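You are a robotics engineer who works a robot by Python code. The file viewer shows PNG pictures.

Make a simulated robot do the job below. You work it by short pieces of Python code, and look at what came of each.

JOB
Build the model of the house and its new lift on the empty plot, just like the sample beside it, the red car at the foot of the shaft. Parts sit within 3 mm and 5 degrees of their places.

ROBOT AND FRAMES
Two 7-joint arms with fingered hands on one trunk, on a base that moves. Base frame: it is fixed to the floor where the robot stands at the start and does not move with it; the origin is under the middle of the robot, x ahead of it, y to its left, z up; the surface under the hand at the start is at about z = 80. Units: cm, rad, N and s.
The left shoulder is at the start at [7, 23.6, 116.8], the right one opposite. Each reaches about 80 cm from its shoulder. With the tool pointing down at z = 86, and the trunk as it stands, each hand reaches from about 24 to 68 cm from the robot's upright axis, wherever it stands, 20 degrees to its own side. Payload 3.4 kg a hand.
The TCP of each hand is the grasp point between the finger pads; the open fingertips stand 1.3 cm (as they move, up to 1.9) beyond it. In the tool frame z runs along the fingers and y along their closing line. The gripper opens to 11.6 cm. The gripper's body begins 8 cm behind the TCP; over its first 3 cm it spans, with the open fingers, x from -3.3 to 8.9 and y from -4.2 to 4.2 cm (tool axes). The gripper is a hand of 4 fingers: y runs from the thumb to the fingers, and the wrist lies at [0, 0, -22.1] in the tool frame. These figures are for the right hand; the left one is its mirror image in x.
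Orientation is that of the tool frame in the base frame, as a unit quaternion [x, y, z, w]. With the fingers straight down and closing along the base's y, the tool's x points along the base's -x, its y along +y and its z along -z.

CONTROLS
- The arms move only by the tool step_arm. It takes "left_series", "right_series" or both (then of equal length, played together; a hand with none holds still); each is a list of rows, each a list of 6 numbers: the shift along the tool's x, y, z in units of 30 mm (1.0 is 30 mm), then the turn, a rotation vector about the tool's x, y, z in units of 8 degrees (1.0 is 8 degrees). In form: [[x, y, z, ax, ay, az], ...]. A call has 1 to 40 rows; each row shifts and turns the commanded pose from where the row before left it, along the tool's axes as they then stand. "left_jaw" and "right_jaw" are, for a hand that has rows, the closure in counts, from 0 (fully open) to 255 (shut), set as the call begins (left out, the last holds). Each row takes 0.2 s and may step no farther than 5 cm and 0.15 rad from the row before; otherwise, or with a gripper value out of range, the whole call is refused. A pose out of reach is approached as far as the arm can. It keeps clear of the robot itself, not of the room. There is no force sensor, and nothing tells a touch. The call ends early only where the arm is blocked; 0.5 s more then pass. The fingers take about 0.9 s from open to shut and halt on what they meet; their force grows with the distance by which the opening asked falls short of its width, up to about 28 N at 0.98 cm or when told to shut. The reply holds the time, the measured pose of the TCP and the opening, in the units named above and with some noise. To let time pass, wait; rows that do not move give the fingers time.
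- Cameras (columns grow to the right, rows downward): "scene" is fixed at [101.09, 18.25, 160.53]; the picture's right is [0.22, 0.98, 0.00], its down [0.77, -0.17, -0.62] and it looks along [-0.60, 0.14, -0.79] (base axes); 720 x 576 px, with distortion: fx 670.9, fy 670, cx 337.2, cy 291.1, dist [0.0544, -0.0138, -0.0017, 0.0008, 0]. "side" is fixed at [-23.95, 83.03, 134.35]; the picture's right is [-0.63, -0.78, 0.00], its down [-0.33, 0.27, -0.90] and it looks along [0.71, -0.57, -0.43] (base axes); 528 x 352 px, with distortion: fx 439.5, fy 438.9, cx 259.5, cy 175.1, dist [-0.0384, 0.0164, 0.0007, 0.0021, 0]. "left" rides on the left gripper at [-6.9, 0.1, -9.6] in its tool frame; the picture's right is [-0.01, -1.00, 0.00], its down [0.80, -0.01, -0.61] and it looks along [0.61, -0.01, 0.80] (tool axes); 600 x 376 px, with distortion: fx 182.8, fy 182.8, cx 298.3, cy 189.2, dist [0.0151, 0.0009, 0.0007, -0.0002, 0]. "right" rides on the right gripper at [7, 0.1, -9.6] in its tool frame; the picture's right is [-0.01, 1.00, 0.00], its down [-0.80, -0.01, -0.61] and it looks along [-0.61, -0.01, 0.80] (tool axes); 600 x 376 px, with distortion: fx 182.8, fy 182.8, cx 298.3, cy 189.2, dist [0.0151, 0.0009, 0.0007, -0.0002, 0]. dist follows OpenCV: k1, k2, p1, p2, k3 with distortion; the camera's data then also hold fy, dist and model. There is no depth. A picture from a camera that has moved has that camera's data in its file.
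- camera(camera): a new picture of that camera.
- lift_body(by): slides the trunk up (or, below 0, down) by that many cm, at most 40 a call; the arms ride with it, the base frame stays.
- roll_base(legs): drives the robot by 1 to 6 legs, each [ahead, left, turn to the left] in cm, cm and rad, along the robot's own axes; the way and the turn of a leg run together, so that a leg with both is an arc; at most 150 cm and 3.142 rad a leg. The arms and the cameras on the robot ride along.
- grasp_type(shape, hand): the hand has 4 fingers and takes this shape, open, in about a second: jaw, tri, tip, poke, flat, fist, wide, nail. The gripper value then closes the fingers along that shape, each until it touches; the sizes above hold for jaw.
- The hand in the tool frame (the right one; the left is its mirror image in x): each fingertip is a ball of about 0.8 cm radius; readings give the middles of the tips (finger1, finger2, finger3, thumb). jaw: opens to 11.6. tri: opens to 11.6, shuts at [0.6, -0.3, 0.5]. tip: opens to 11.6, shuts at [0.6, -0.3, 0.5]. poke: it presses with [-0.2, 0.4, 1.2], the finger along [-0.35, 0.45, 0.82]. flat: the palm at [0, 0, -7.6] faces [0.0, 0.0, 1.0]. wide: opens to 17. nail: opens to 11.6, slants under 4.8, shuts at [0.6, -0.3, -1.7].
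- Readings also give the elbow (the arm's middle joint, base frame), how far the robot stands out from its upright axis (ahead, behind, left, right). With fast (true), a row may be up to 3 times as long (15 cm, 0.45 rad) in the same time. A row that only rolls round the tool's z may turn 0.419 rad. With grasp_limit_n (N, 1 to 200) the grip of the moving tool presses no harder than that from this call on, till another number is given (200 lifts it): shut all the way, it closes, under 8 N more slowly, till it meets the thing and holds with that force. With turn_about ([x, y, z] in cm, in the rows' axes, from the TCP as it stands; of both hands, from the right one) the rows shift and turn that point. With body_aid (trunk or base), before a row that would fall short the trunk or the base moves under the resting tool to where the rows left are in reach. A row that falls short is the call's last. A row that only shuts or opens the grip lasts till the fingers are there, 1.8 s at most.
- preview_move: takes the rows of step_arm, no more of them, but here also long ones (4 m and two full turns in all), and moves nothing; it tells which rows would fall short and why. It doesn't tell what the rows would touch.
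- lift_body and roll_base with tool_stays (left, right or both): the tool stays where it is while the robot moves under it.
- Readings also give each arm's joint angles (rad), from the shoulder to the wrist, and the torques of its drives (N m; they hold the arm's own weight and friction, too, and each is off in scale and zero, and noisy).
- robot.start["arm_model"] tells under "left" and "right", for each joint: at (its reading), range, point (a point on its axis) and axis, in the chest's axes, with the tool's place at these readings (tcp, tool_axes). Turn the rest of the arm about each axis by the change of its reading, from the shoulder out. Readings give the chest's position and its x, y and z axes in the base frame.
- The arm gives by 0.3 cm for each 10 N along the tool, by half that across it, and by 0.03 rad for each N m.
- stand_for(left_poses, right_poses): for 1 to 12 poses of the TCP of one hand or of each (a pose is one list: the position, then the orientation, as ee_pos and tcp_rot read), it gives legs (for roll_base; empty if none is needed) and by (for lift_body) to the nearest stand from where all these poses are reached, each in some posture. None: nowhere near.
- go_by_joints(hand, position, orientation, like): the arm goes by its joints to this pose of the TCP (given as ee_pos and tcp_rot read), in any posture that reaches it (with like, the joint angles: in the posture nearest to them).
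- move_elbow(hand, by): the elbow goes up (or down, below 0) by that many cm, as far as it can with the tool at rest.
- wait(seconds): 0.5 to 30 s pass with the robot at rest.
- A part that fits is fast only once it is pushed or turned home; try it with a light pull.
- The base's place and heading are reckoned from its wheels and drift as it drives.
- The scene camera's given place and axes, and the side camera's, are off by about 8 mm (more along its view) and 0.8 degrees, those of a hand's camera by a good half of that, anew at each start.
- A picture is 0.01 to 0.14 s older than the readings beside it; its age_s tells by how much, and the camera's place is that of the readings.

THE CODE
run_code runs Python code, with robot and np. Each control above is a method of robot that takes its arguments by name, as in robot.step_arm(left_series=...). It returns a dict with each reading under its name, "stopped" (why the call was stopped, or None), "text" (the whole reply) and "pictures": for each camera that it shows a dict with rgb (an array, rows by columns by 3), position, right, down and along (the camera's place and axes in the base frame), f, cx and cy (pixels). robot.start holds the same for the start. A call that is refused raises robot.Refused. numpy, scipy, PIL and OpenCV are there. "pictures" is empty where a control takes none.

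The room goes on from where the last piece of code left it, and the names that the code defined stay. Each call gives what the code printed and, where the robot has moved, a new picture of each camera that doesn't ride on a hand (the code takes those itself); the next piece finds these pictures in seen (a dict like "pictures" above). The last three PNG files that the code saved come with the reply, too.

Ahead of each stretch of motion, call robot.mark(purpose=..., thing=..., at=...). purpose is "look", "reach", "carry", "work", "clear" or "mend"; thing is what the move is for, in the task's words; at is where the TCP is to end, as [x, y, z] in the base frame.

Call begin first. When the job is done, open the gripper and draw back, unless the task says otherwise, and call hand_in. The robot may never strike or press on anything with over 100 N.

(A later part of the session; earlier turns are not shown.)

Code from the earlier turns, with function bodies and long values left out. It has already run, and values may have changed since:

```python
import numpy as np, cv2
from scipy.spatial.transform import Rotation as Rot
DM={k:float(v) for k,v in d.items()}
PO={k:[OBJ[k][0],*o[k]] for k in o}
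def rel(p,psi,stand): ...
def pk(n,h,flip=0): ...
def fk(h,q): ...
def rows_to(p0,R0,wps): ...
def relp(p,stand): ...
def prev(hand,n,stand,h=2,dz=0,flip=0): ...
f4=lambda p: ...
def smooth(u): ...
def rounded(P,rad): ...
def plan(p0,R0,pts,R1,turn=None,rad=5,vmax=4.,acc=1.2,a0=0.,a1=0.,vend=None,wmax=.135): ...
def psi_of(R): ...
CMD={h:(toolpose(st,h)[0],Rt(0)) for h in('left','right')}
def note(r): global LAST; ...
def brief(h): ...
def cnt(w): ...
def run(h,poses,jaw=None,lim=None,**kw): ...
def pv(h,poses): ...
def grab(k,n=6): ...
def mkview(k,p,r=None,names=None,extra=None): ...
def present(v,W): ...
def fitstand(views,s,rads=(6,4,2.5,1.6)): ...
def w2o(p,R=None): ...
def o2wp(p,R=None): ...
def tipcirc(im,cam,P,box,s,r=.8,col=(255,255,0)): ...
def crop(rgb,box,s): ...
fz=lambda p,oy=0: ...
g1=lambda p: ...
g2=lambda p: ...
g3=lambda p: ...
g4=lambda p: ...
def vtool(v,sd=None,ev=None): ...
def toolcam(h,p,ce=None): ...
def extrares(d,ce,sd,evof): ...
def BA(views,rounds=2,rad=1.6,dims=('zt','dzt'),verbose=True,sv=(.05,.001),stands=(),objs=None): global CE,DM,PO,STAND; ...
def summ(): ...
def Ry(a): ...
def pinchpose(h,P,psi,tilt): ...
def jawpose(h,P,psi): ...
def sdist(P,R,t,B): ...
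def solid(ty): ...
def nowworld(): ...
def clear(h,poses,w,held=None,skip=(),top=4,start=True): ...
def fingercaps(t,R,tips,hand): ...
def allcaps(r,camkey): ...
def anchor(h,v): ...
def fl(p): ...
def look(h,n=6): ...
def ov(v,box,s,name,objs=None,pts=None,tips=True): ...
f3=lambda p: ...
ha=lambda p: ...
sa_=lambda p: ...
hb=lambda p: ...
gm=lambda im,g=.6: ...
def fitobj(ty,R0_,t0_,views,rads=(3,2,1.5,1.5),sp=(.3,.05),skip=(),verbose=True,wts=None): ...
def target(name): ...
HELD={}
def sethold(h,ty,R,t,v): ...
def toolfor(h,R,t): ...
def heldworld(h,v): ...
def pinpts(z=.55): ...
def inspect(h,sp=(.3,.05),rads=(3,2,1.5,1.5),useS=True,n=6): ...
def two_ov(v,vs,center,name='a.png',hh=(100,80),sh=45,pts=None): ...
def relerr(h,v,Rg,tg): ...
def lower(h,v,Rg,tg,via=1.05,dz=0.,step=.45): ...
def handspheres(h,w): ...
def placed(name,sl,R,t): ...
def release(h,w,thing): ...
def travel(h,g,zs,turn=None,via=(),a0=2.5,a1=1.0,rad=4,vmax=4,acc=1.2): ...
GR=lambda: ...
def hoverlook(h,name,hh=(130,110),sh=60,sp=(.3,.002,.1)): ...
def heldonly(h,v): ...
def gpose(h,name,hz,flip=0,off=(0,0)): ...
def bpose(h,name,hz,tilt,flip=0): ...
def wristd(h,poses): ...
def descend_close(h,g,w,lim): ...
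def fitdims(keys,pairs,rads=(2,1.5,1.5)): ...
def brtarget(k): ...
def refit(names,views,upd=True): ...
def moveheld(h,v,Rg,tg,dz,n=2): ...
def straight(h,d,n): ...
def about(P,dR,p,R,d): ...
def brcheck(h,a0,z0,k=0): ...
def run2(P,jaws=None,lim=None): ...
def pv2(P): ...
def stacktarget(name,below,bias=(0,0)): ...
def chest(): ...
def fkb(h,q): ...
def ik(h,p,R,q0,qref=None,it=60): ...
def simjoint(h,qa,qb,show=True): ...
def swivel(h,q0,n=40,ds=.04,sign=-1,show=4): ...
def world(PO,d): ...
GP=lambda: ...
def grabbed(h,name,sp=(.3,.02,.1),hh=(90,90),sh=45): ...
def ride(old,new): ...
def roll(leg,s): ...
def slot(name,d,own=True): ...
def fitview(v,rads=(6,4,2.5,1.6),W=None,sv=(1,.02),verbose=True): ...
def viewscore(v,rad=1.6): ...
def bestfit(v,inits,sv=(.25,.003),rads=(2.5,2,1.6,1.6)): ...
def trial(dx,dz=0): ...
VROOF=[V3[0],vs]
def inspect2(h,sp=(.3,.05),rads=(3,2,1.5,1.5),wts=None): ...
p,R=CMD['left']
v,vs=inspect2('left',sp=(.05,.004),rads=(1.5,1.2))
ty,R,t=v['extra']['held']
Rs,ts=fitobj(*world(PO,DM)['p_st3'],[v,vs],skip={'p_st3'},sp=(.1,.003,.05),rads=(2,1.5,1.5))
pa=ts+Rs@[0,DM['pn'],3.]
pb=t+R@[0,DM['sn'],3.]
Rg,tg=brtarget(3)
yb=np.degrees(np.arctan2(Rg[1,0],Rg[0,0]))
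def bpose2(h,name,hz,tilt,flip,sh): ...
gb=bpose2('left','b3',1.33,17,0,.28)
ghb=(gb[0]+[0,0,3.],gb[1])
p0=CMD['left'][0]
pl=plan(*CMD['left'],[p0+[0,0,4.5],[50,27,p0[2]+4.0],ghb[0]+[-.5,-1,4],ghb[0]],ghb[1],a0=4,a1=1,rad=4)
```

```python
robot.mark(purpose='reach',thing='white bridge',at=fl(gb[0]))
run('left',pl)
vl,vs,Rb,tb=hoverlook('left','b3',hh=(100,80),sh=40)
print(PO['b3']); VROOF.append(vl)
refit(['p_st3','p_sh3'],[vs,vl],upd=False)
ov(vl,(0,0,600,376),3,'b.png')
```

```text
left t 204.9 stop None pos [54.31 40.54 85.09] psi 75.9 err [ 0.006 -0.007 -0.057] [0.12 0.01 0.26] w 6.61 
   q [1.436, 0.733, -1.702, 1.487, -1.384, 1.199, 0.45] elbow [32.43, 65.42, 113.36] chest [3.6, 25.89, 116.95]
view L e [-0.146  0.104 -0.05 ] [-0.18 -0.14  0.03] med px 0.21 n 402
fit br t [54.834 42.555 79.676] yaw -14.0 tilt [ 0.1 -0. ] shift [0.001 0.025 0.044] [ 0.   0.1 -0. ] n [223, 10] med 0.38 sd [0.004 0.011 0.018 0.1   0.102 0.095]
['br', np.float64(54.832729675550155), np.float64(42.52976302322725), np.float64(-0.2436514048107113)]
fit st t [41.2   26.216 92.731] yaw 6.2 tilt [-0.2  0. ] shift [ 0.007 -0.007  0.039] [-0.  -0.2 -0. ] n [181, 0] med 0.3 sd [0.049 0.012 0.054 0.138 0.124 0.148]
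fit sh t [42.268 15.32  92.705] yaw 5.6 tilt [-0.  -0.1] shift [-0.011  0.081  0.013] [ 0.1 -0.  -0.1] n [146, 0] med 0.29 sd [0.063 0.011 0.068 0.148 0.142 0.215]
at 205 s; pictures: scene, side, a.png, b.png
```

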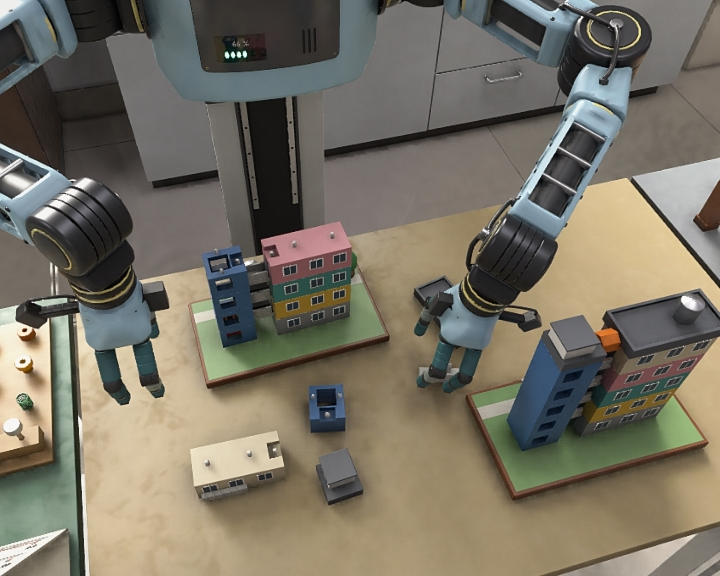

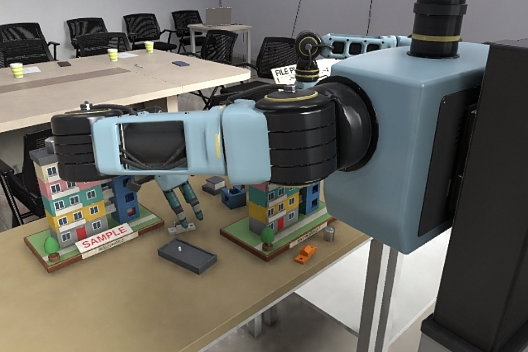

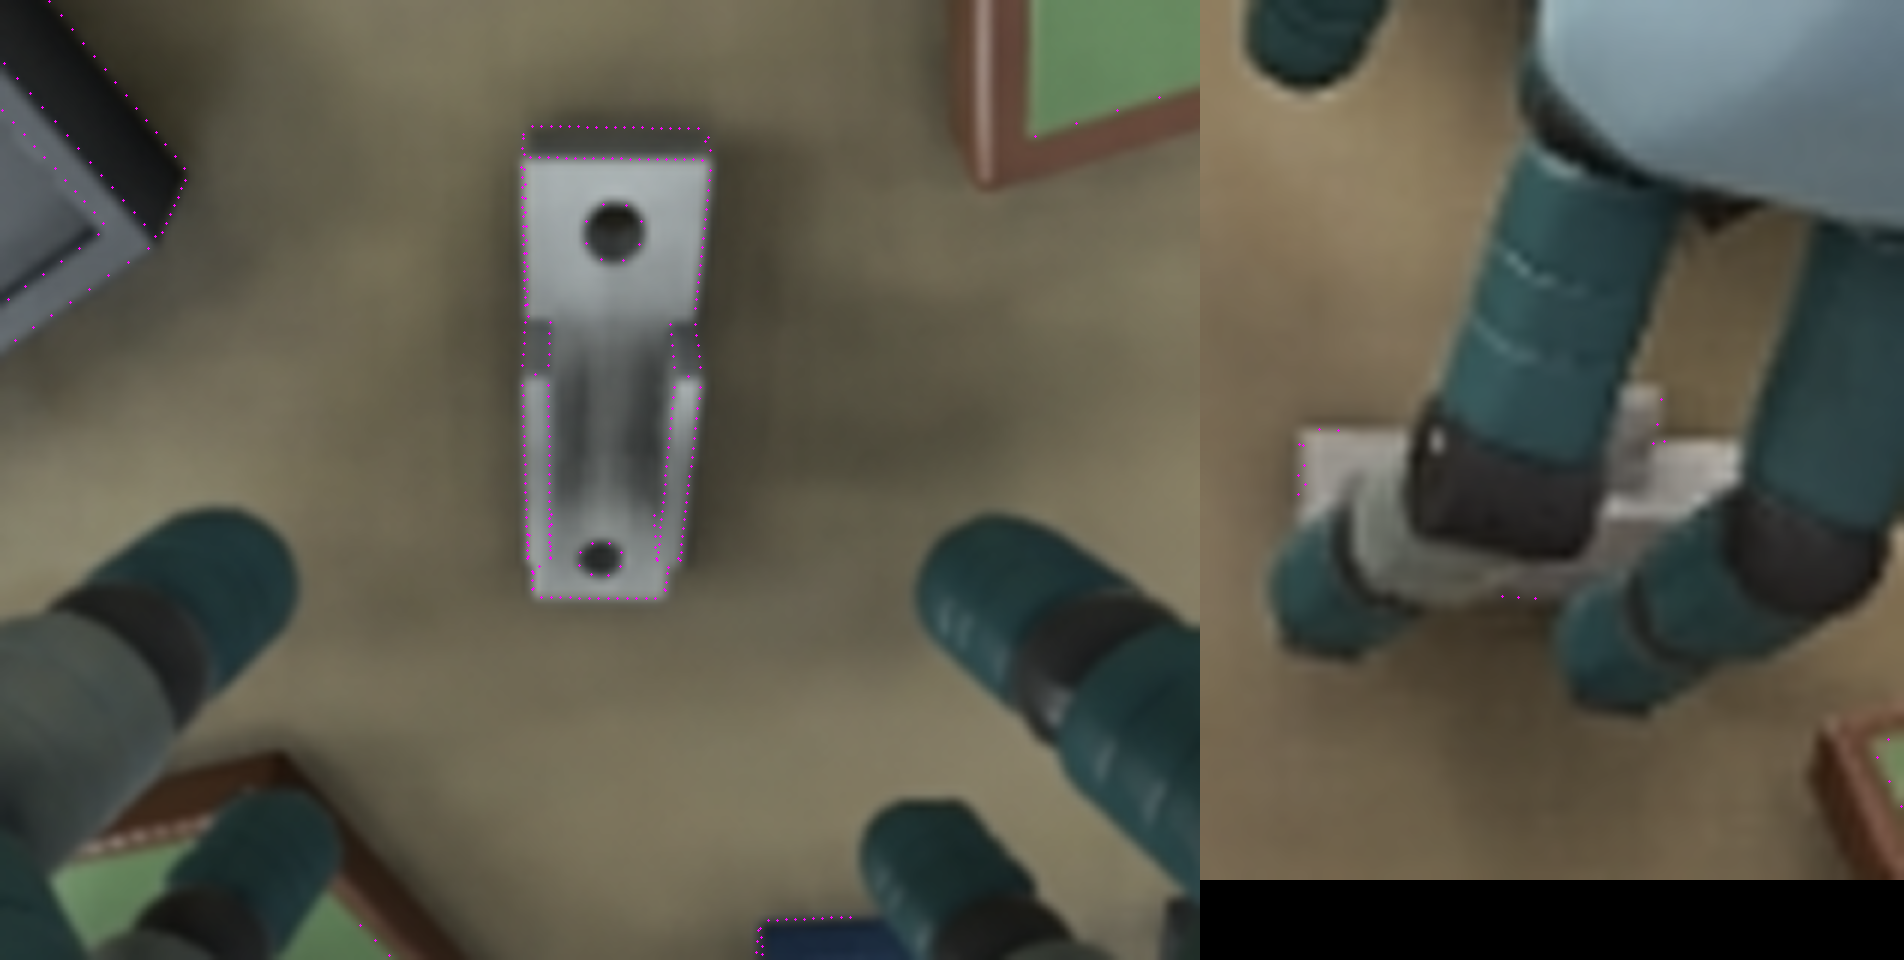

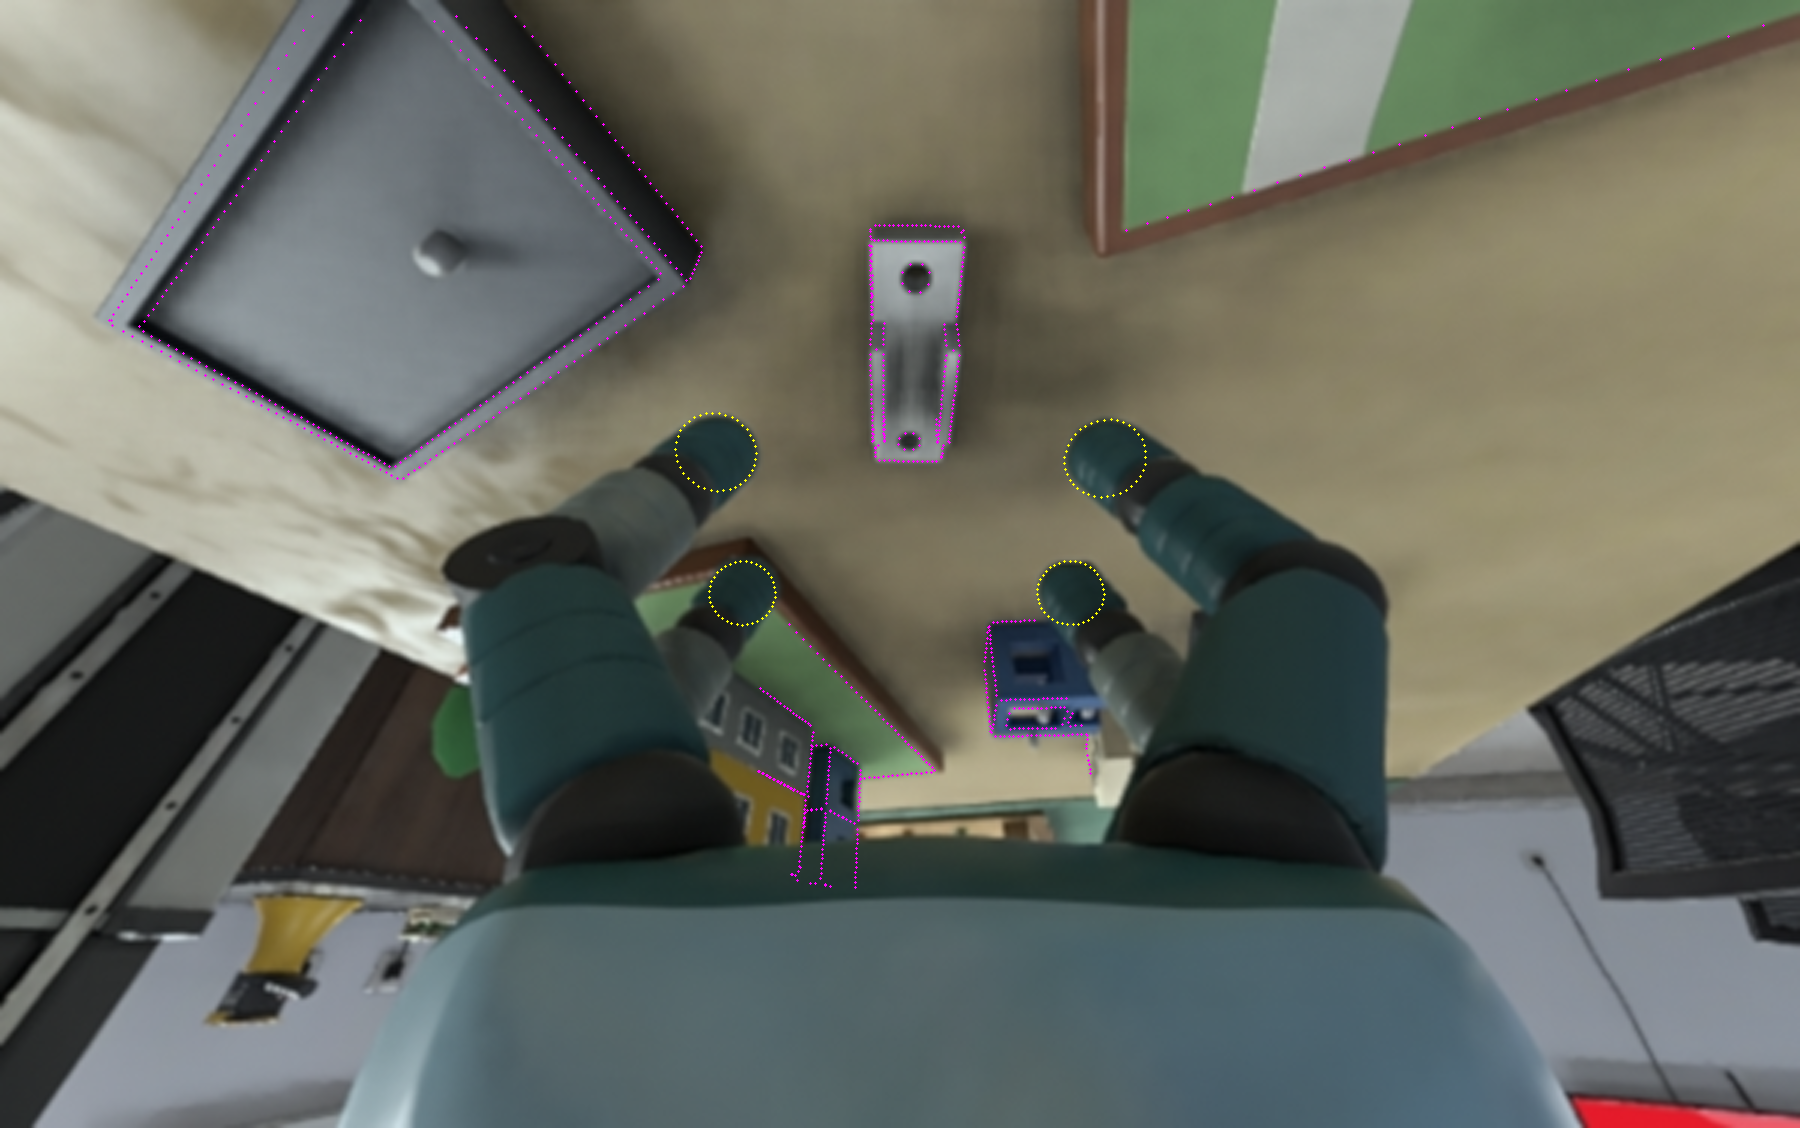

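```python
PO['p_sh3'][1:4]=[42.275,15.32,np.radians(5.62)]; PO['b3'][1:4]=[54.834,42.54,np.radians(-14.0)]
g=bpose2('left','b3',1.33,17,0,.28)
descend_close('left',g,3.4,9)
v,vs=grabbed('left','b3'); VROOF.append(v); VB3=v
print(HELD['left'][2],np.degrees(Rot.from_matrix(HELD['left'][1]).as_euler('xyz')).round(1))
Rg,tg=brtarget(3)
gh=toolfor('left',Rg,tg+[0,0,1.5]); print(gh[0],psi_of(gh[1])); p0=CMD['left'][0]; zs=gh[0][2]+1.8
poses=plan(*CMD['left'],[p0+[-.3,-.5,7],[50,28,zs],[gh[0][0],gh[0][1],zs],gh[0]],gh[1],a0=2.5,a1=1,rad=4,acc=1.0)
wristd('left',poses); clear('left',poses,2,held=HELD['left'],start=False,top=8); pv('left',poses+[toolfor('left',Rg,tg)])
for w in (0,1.5,3.2): clear('left',[toolfor('left',Rg,tg)],w,start=False,top=2)
print(np.array([p for p,R in poses]).round(1))
```

```text
left t 206.2 stop None pos [54.41 40.33 82.2 ] psi 75.3 err [ 0.105 -0.227  0.053] [ 0.14  0.25 -0.31] w 3.4 
   q [1.384, 0.7, -1.714, 1.433, -1.4, 1.159, 0.414] elbow [32.69, 64.71, 112.26] chest [3.6, 25.89, 116.95]
left t 207.7 stop None pos [54.42 40.34 82.2 ] psi 75.3 err [ 0.115 -0.217  0.053] [ 0.12  0.09 -0.29] w 1.23 
   q [1.384, 0.702, -1.714, 1.433, -1.4, 1.159, 0.414] elbow [32.69, 64.71, 112.26] chest [3.6, 25.89, 116.95]
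[[-1.87, 1.91, 0.44], [1.95, 1.08, 0.47], [1.91, -0.65, 0.54], [-1.92, -1.64, 0.53]]
view L e [-0.141  0.115 -0.115] [-0.03 -0.03  0.08] med px 0.3 n 142
fit br t [54.695 42.549 79.586] yaw -15.5 tilt [0.4 0.1] shift [-0.139  0.009 -0.046] [-0.1  0.4 -1.5] n [208, 6] med 0.44 sd [0.008 0.015 0.018 0.185 0.278 0.127]
[-2.114  0.165  2.086] [-163.2   -0.5  -88.8]
pin spacing 4.557 yaw 5.14 vs nominal [0.015 0.068 0.   ]
[41.853 17.351 99.799] 95.96596033566723
wrist distance 40.4 .. 47.5
clear [('p_st3/part', (0.7, 12)), ('p_sh3/part', (0.7, 12)), ('p_sh3', (1.41, 12)), ('table/part', (1.44, 0)), ('p_st3', (1.68, 12)), ('table', (1.81, 0)), ('s_cap', (1.85, 0)), ('s_sh4', (2.61, 0))] of 14
preview 15 rows: every row is in reach
clear [('p_sh3', (0.44, 0)), ('p_st3', (0.62, 0))] of 1
clear [('p_sh3', (0.28, 0)), ('p_st3', (0.61, 0))] of 1
clear [('p_sh3', (0.32, 0)), ('p_st3', (0.61, 0))] of 1
[[ 54.3  40.5  82.9]
 [ 54.2  40.3  84.5]
 [ 54.1  40.   87. ]
 [ 53.6  38.8  90.1]
 [ 52.8  36.5  92.8]
 [ 52.   34.   95.4]
 [ 51.2  31.5  98. ]
 [ 50.2  28.9 100.3]
 [ 48.4  26.  101.5]
 [ 46.2  23.  101.6]
 [ 44.2  20.4 101.6]
 [ 42.7  18.4 101.4]
 [ 41.9  17.4 100.5]
 [ 41.9  17.4  99.8]]
at 208 s; pictures: scene, side, b.png
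```

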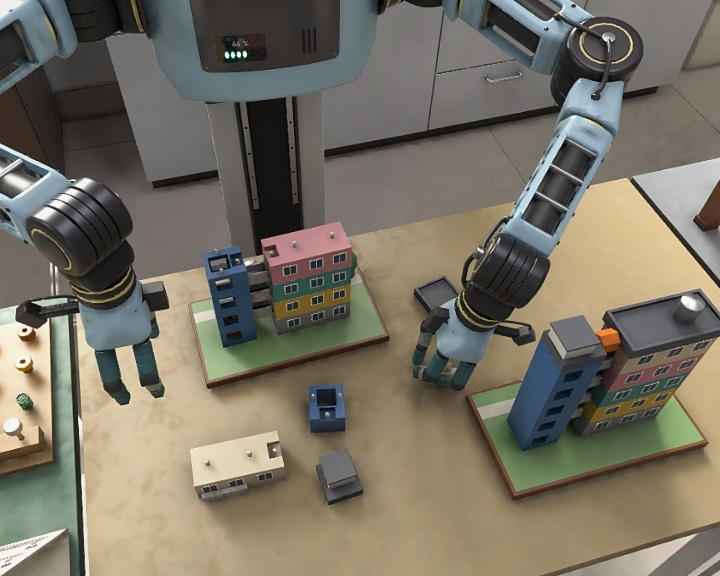

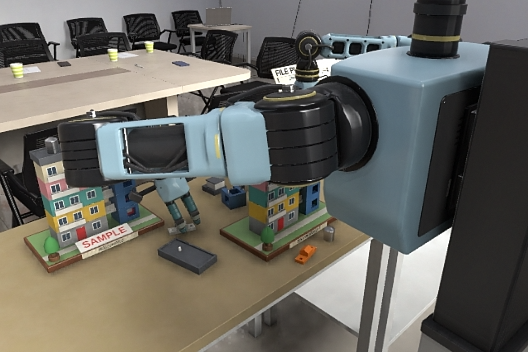

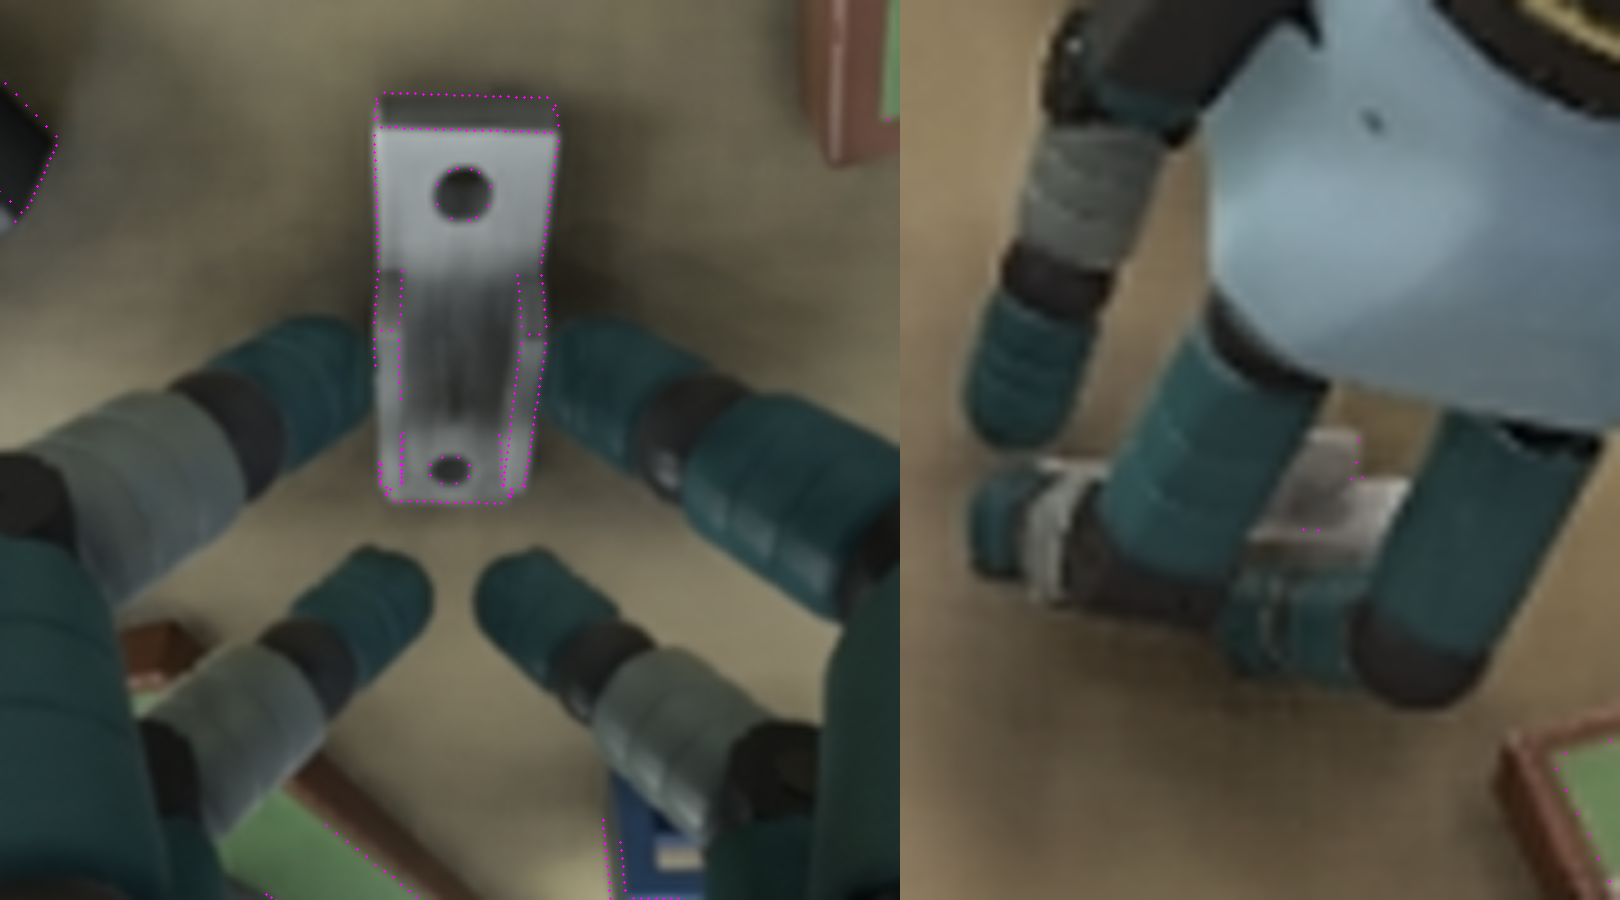

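```python
robot.mark(purpose='carry',thing='white bridge',at=fl(toolfor('left',Rg,tg)[0]))
run('left',poses)
v,vs=inspect2('left',sp=(.1,.03,.03),rads=(2,1.5,1.5))
print('actual - commanded',w2o(*vtool(v))[0]-CMD['left'][0])
refit(['p_st3','p_sh3'],[v,vs],upd=False)
relerr('left',v,Rg,tg); two_ov(v,vs,tg+[0,0,1.],hh=(75,75),sh=35)
print(HELD['left'][2],np.degrees(Rot.from_matrix(HELD['left'][1]).as_euler('xyz')).round(1))
```

```text
left t 211.5 stop None pos [41.81 17.21 99.86] psi 95.6 err [-0.043 -0.141  0.061] [-0.28  0.21 -0.33] w 0.83 
   q [1.761, 0.279, -1.62, 1.819, -1.417, 1.232, 1.648] elbow [36.93, 53.99, 121.83] chest [3.74, 25.83, 116.91]
446 [-0.101  0.032  0.133] [ 0.04  0.18 -0.04]
447 [-0.1    0.032  0.134] [ 0.04  0.18 -0.04]
446 [-0.1    0.031  0.134] [ 0.04  0.18 -0.04]
446 [-0.101  0.032  0.133] [ 0.04  0.18 -0.04]
fit br t [41.827 19.339 97.392] yaw 5.9 tilt [-0.3 -1.6] shift [0.01  0.098 0.056] [ 1.9 -0.7  1. ] n [178, 25] med 0.43 sd [0.009 0.012 0.014 0.16  0.321 0.151]
actual - commanded [-0.076 -0.028  0.149]
fit st t [41.187 26.238 92.706] yaw 6.4 tilt [-0.1 -0.1] shift [-0.006  0.015  0.014] [ 0.1 -0.1  0.2] n [109, 148] med 0.46 sd [0.008 0.007 0.008 0.111 0.123 0.088]
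fit sh t [42.274 15.32  92.711] yaw 5.5 tilt [-0.1 -0. ] shift [-0.001  0.     0.019] [ 0.  -0.1 -0.1] n [112, 119] med 0.46 sd [0.008 0.009 0.008 0.141 0.134 0.155]
part vs seat (seat axes): d [-0.072  0.064  1.7  ] rot [ 1.59 -0.49  0.77]
[-2.19   0.145  2.004] [-161.4    0.6  -89.5]
at 212 s; pictures: scene, side, a.png
```

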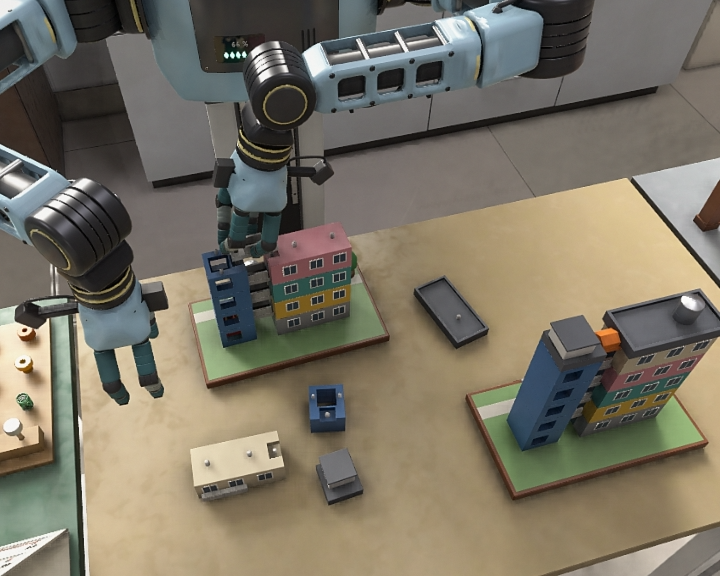

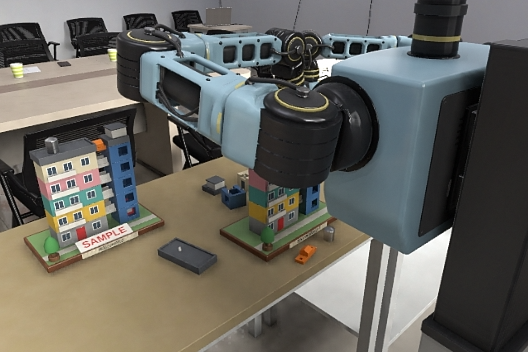

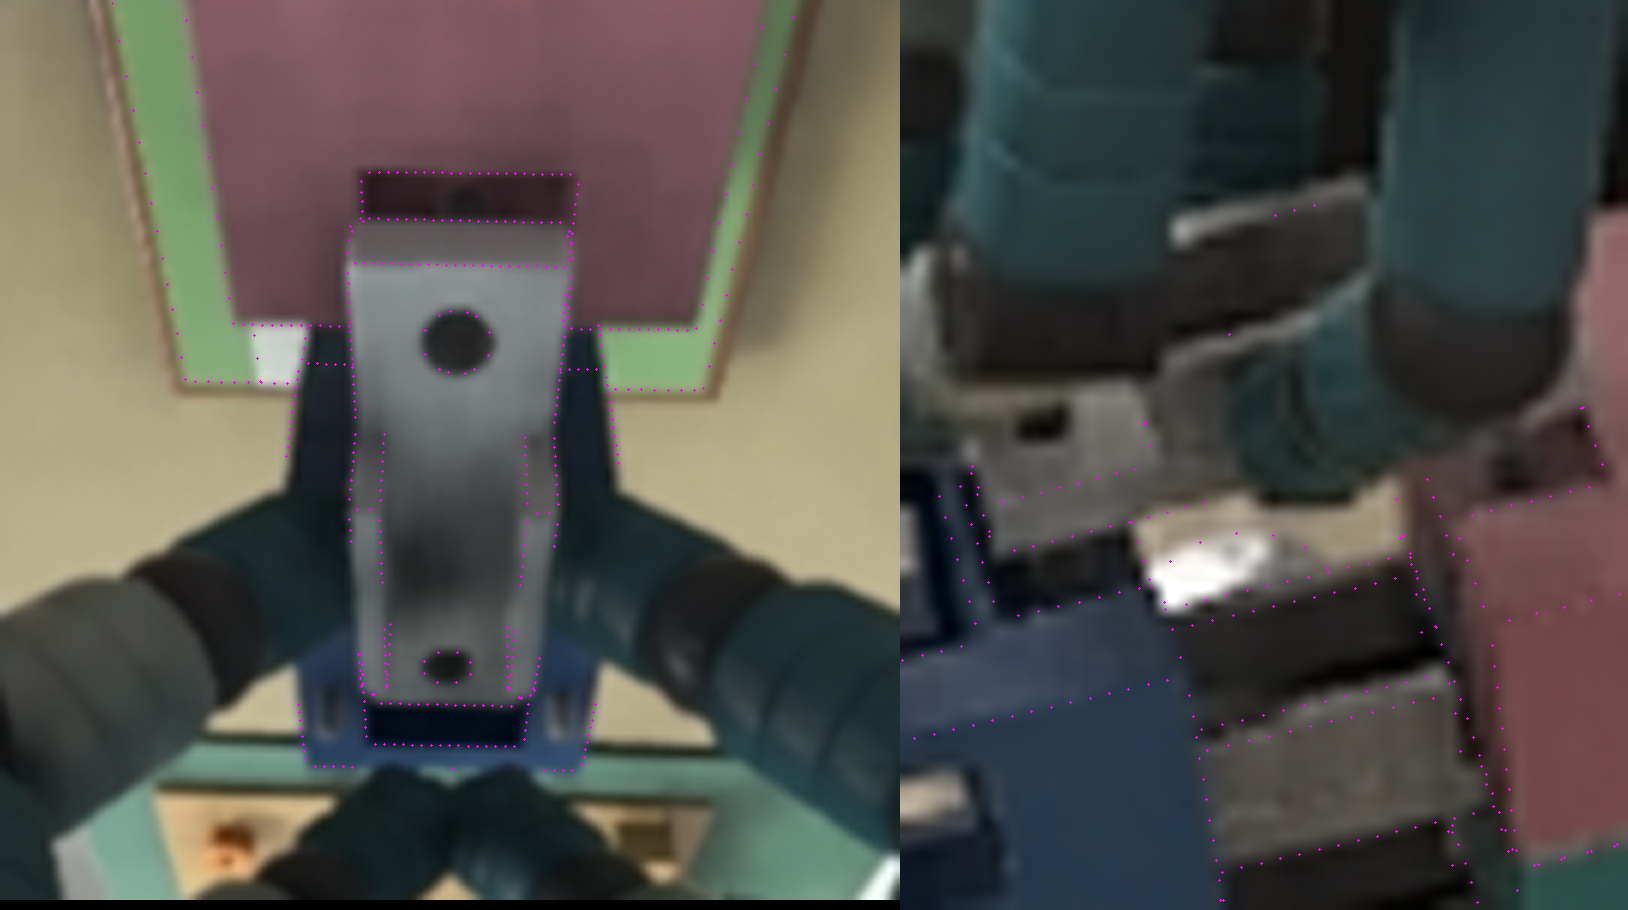

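```python
PO['p_st3'][1:4]=[41.19,26.23,np.radians(6.3)]; PO['p_sh3'][1:4]=[42.274,15.32,np.radians(5.55)]
Rg,tg=brtarget(3); Rx=lambda a:Rot.from_rotvec([np.radians(a),0,0]).as_matrix()
moveheld('left',v,Rg@Rx(2.8),tg+Rg@[0,.06,0],1.1)
v,vs=inspect2('left',sp=(.1,.03,.03),rads=(2,1.5,1.5))
print('actual - commanded',w2o(*vtool(v))[0]-CMD['left'][0])
def brends(v,k):
    ty,R,t=v['extra']['held']; W=world(PO,DM)
    for nm,s in((f'p_st{k}',1),(f'p_sh{k}',-1)):
        Rs,ts=W[nm][1:]; print(nm,'end of deck',Rs.T@(t+R@[0,s*DM['BL']/2,0]-ts),'hole',Rs.T@(t+R@[0,s*2.3,0]-ts))
refit(['p_st3','p_sh3'],[v,vs],upd=False); brends(v,3)
relerr('left',v,Rg,tg); two_ov(v,vs,tg+[0,0,1.],hh=(75,75),sh=35)
```

```text
pin spacing 4.564 yaw 5.08 vs nominal [0.018 0.072 0.   ]
left t 212.4 stop None pos [41.88 17.14 99.21] psi 95.4 err [ 0.023 -0.133 -0.104] [ 0.06 -0.49  0.39] w 0.83 
   q [1.756, 0.26, -1.63, 1.796, -1.414, 1.244, 1.632] elbow [37.33, 53.61, 121.49] chest [3.75, 25.82, 116.91]
426 [ 0.    -0.006  0.197] [-0.    0.04 -0.07]
426 [ 0.    -0.006  0.197] [-0.    0.04 -0.07]
426 [-0.    -0.006  0.196] [-0.    0.04 -0.07]
426 [-0.    -0.005  0.196] [ 0.    0.04 -0.07]
fit br t [41.928 19.439 96.808] yaw 5.3 tilt [-0.2 -2.7] shift [ 0.005 -0.007 -0.004] [-0.1 -0.2 -0.1] n [162, 19] med 0.47 sd [0.01  0.012 0.014 0.153 0.324 0.144]
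actual - commanded [0.019 0.103 0.021]
fit st t [41.187 26.259 92.699] yaw 6.5 tilt [-0.2  0.1] shift [-0.003  0.029  0.007] [-0.1 -0.2  0.2] n [126, 147] med 0.5 sd [0.008 0.007 0.008 0.111 0.123 0.085]
fit sh t [42.277 15.305 92.736] yaw 5.7 tilt [-0.1 -0. ] shift [ 0.003 -0.015  0.044] [ 0.  -0.1  0.2] n [80, 114] med 0.64 sd [0.009 0.01  0.012 0.145 0.136 0.167]
p_st3 end of deck [ 0.041 -3.777  4.256] hole [ 0.028 -4.534  4.222]
p_sh3 end of deck [0.041 1.079 3.976] hole [0.044 1.836 4.011]
part vs seat (seat axes): d [0.034 0.151 1.116] rot [ 2.63 -0.46  0.22]
at 212 s; pictures: scene, side, a.png
```

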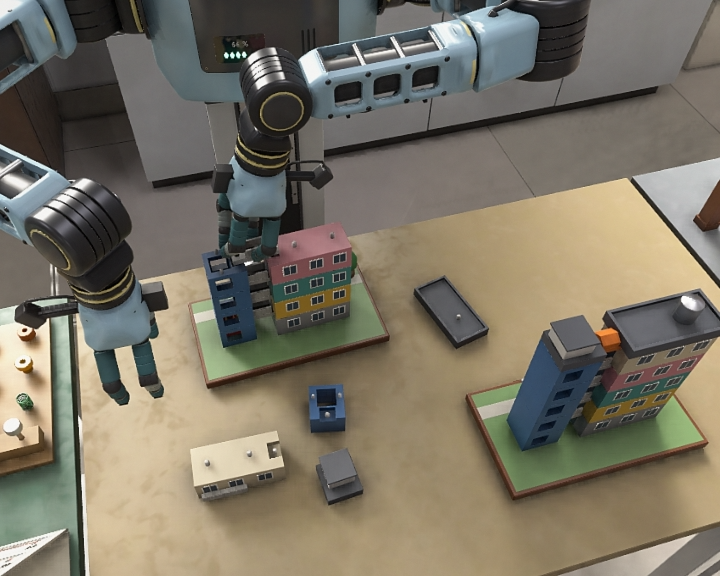

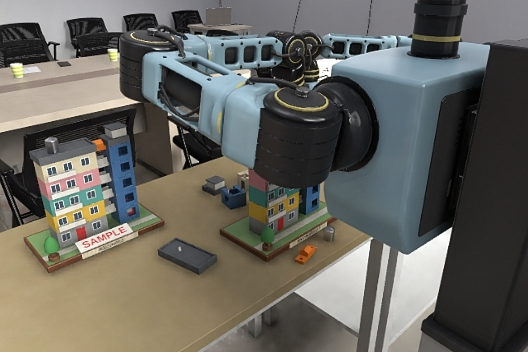

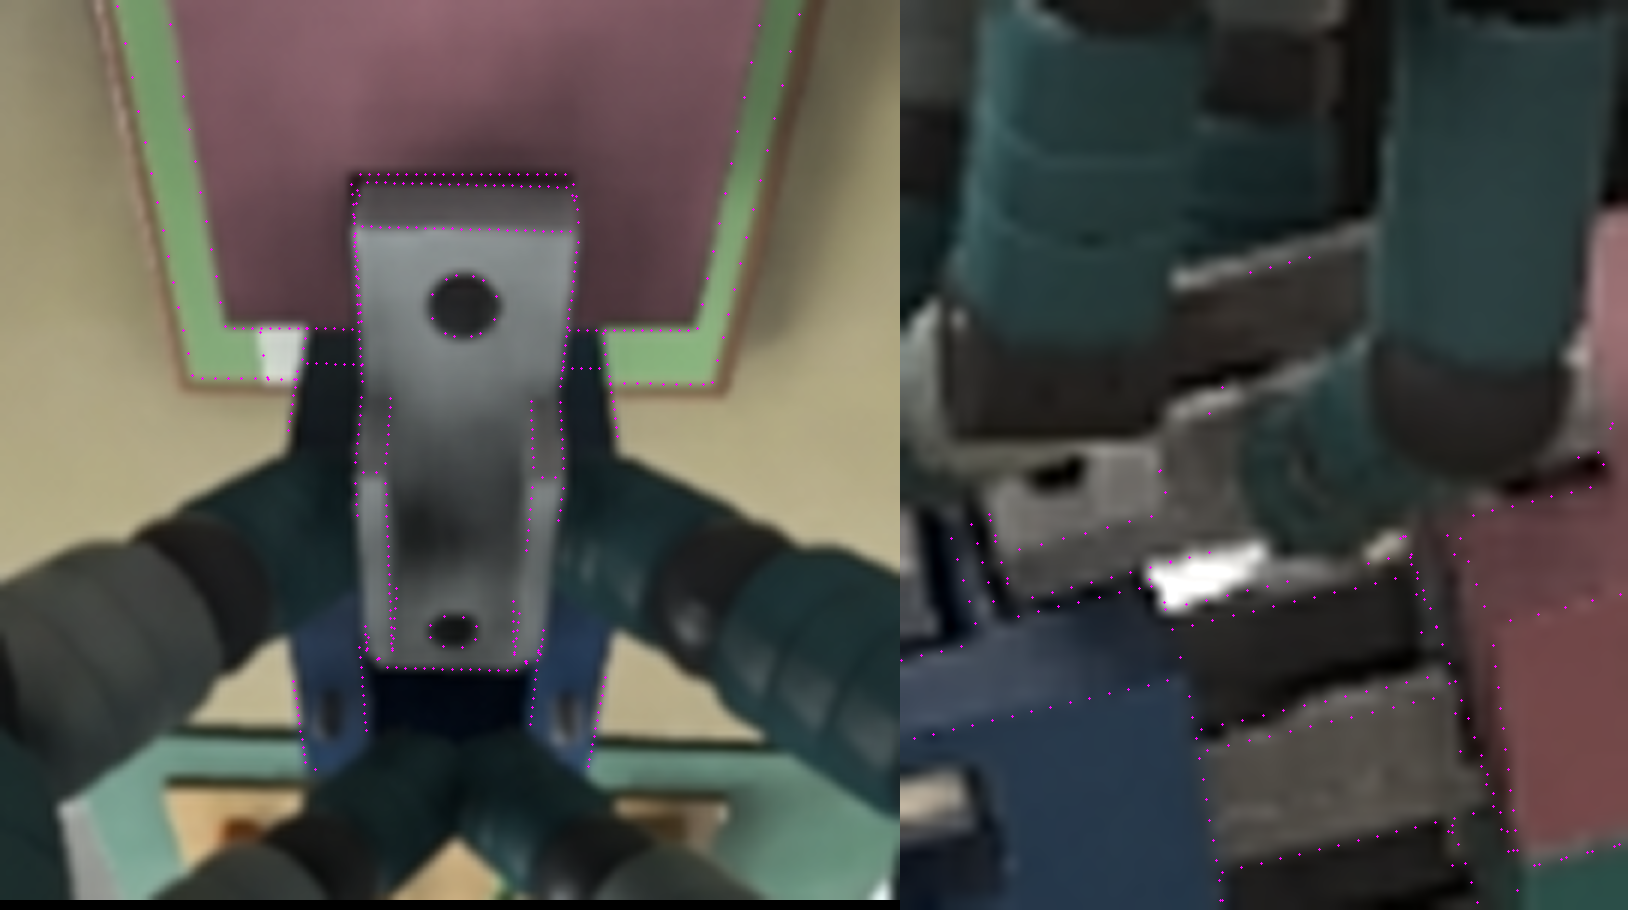

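```python
p,R=CMD['left']
run('left',[(p+Rg@[-.025,-.06,-.12],R),(p+Rg@[-.025,-.09,-.35],R)])
v,vs=inspect2('left',sp=(.1,.03,.03),rads=(2,1.5,1.5))
print('actual - commanded',w2o(*vtool(v))[0]-CMD['left'][0])
refit(['p_st3','p_sh3'],[v,vs],upd=False); brends(v,3)
relerr('left',v,Rg,tg); two_ov(v,vs,tg+[0,0,1.],hh=(75,75),sh=35)
```

```text
left t 213.2 stop None pos [41.94 17.1  98.86] psi 95.4 err [ 0.1   -0.081 -0.104] [ 0.06 -0.49  0.39] w 0.83 
   q [1.751, 0.257, -1.635, 1.794, -1.421, 1.239, 1.634] elbow [37.47, 53.22, 121.72] chest [3.74, 25.83, 116.91]
421 [-0.053  0.154  0.184] [ 0.01  0.13 -0.11]
422 [-0.053  0.155  0.184] [ 0.01  0.13 -0.11]
422 [-0.053  0.155  0.183] [ 0.01  0.13 -0.11]
422 [-0.053  0.155  0.183] [ 0.01  0.13 -0.11]
fit br t [41.919 19.329 96.467] yaw 5.3 tilt [-0.6 -2.9] shift [0.005 0.006 0.002] [ 0.2 -0.3 -0. ] n [166, 16] med 0.49 sd [0.01  0.013 0.015 0.156 0.33  0.149]
actual - commanded [0.02  0.076 0.025]
fit st t [41.173 26.241 92.692] yaw 6.6 tilt [-0.1 -0.1] shift [-0.017  0.011 -0.   ] [ 0.1 -0.1  0.3] n [129, 135] med 0.37 sd [0.008 0.007 0.008 0.109 0.123 0.079]
fit sh t [42.275 15.309 92.72 ] yaw 5.6 tilt [-0.1 -0.1] shift [ 0.001 -0.011  0.028] [ 0.1 -0.1  0.1] n [82, 110] med 0.54 sd [0.009 0.01  0.011 0.145 0.137 0.173]
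p_st3 end of deck [ 0.018 -3.885  3.926] hole [ 0.005 -4.642  3.889]
p_sh3 end of deck [0.023 0.971 3.623] hole [0.026 1.728 3.661]
part vs seat (seat axes): d [0.015 0.043 0.775] rot [ 2.84 -0.84  0.25]
at 213 s; pictures: scene, side, a.png
```

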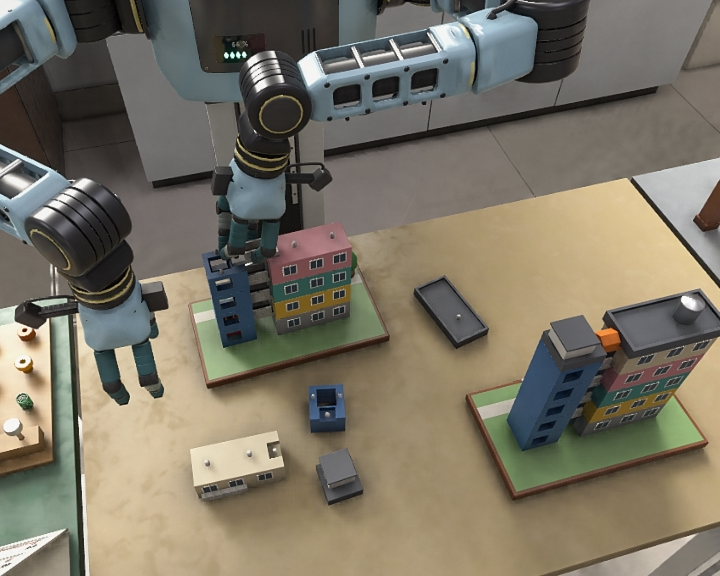

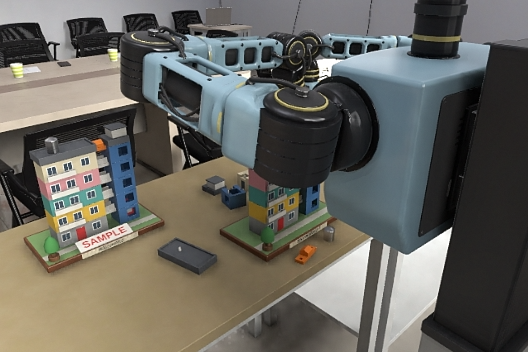

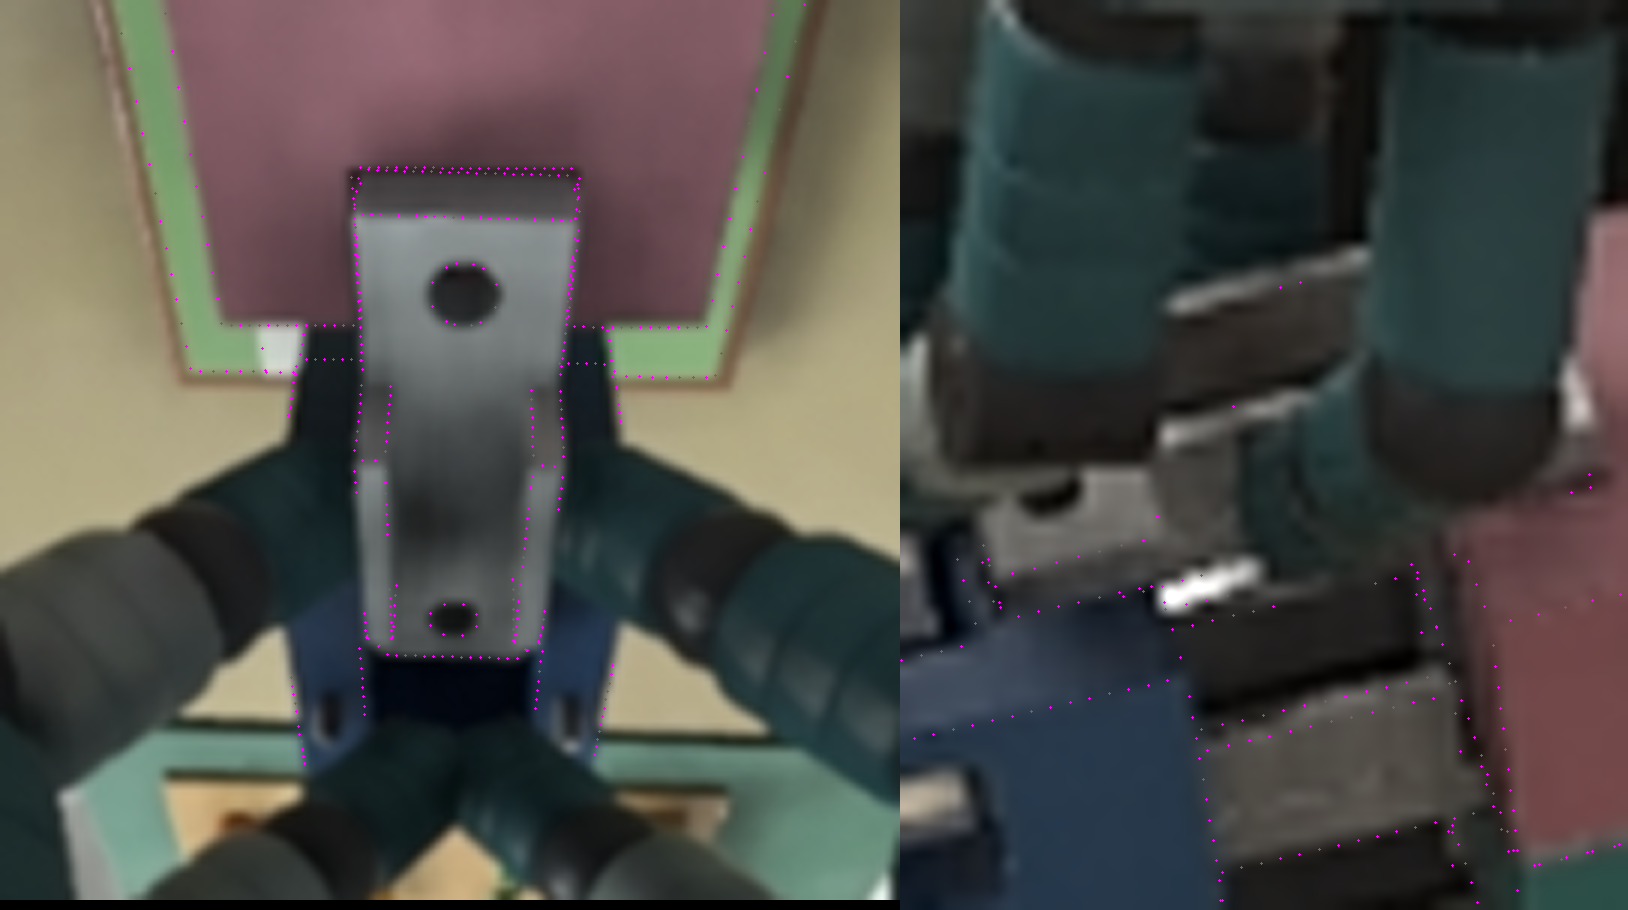

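```python
anchor('left',v)
ps=[toolfor('left',Rg@Rx(a),tg+Rg@[.005,y,z]) for a,y,z in[(2.8,-.035,.76),(2.6,-.04,.52),(1.5,-.03,.25),(.5,-.025,-.02)]]
run('left',ps)
v,vs=inspect2('left',sp=(.1,.03,.03),rads=(2,1.5,1.5))
print('actual - commanded',w2o(*vtool(v))[0]-CMD['left'][0])
refit(['p_st3','p_sh3'],[v,vs],upd=False); brends(v,3)
relerr('left',v,Rg,tg); two_ov(v,vs,tg+[0,0,1.],hh=(75,75),sh=35)
```

```text
left t 214.3 stop None pos [41.9  17.16 98.25] psi 95.0 err [ 0.022 -0.134 -0.003] [ 0.12 -0.13 -0.03] w 0.9 
   q [1.723, 0.288, -1.635, 1.815, -1.433, 1.199, 1.616] elbow [37.18, 54.15, 120.71] chest [3.72, 25.86, 116.91]
365 [-0.082  0.183  0.091] [ 0.11  0.14 -0.  ]
365 [-0.081  0.183  0.091] [ 0.11  0.14 -0.  ]
365 [-0.082  0.183  0.091] [ 0.11  0.14 -0.  ]
365 [-0.082  0.183  0.091] [ 0.11  0.14 -0.  ]
fit br t [41.868 19.331 95.764] yaw 4.8 tilt [ 0.5 -0.5] shift [-0.015 -0.002  0.046] [-0.1  0.5 -0.2] n [114, 13] med 0.5 sd [0.011 0.019 0.019 0.231 0.38  0.17 ]
actual - commanded [-0.037  0.065  0.042]
fit st t [41.204 26.255 92.711] yaw 6.5 tilt [-0.2 -0.3] shift [0.014 0.025 0.019] [ 0.3 -0.2  0.2] n [84, 131] med 0.51 sd [0.01  0.009 0.012 0.123 0.125 0.119]
fit sh t [42.269 15.276 92.7  ] yaw 5.6 tilt [-0.1 -0. ] shift [-0.005 -0.044  0.008] [ 0.  -0.1  0. ] n [65, 111] med 0.57 sd [0.009 0.01  0.011 0.141 0.134 0.181]
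p_st3 end of deck [-0.004 -3.875  3.101] hole [-0.023 -4.632  3.094]
p_sh3 end of deck [-0.055  0.975  3.042] hole [-0.045  1.732  3.05 ]
part vs seat (seat axes): d [-0.035  0.05   0.072] rot [ 0.56  0.41 -0.26]
at 214 s; pictures: scene, side, a.png
```

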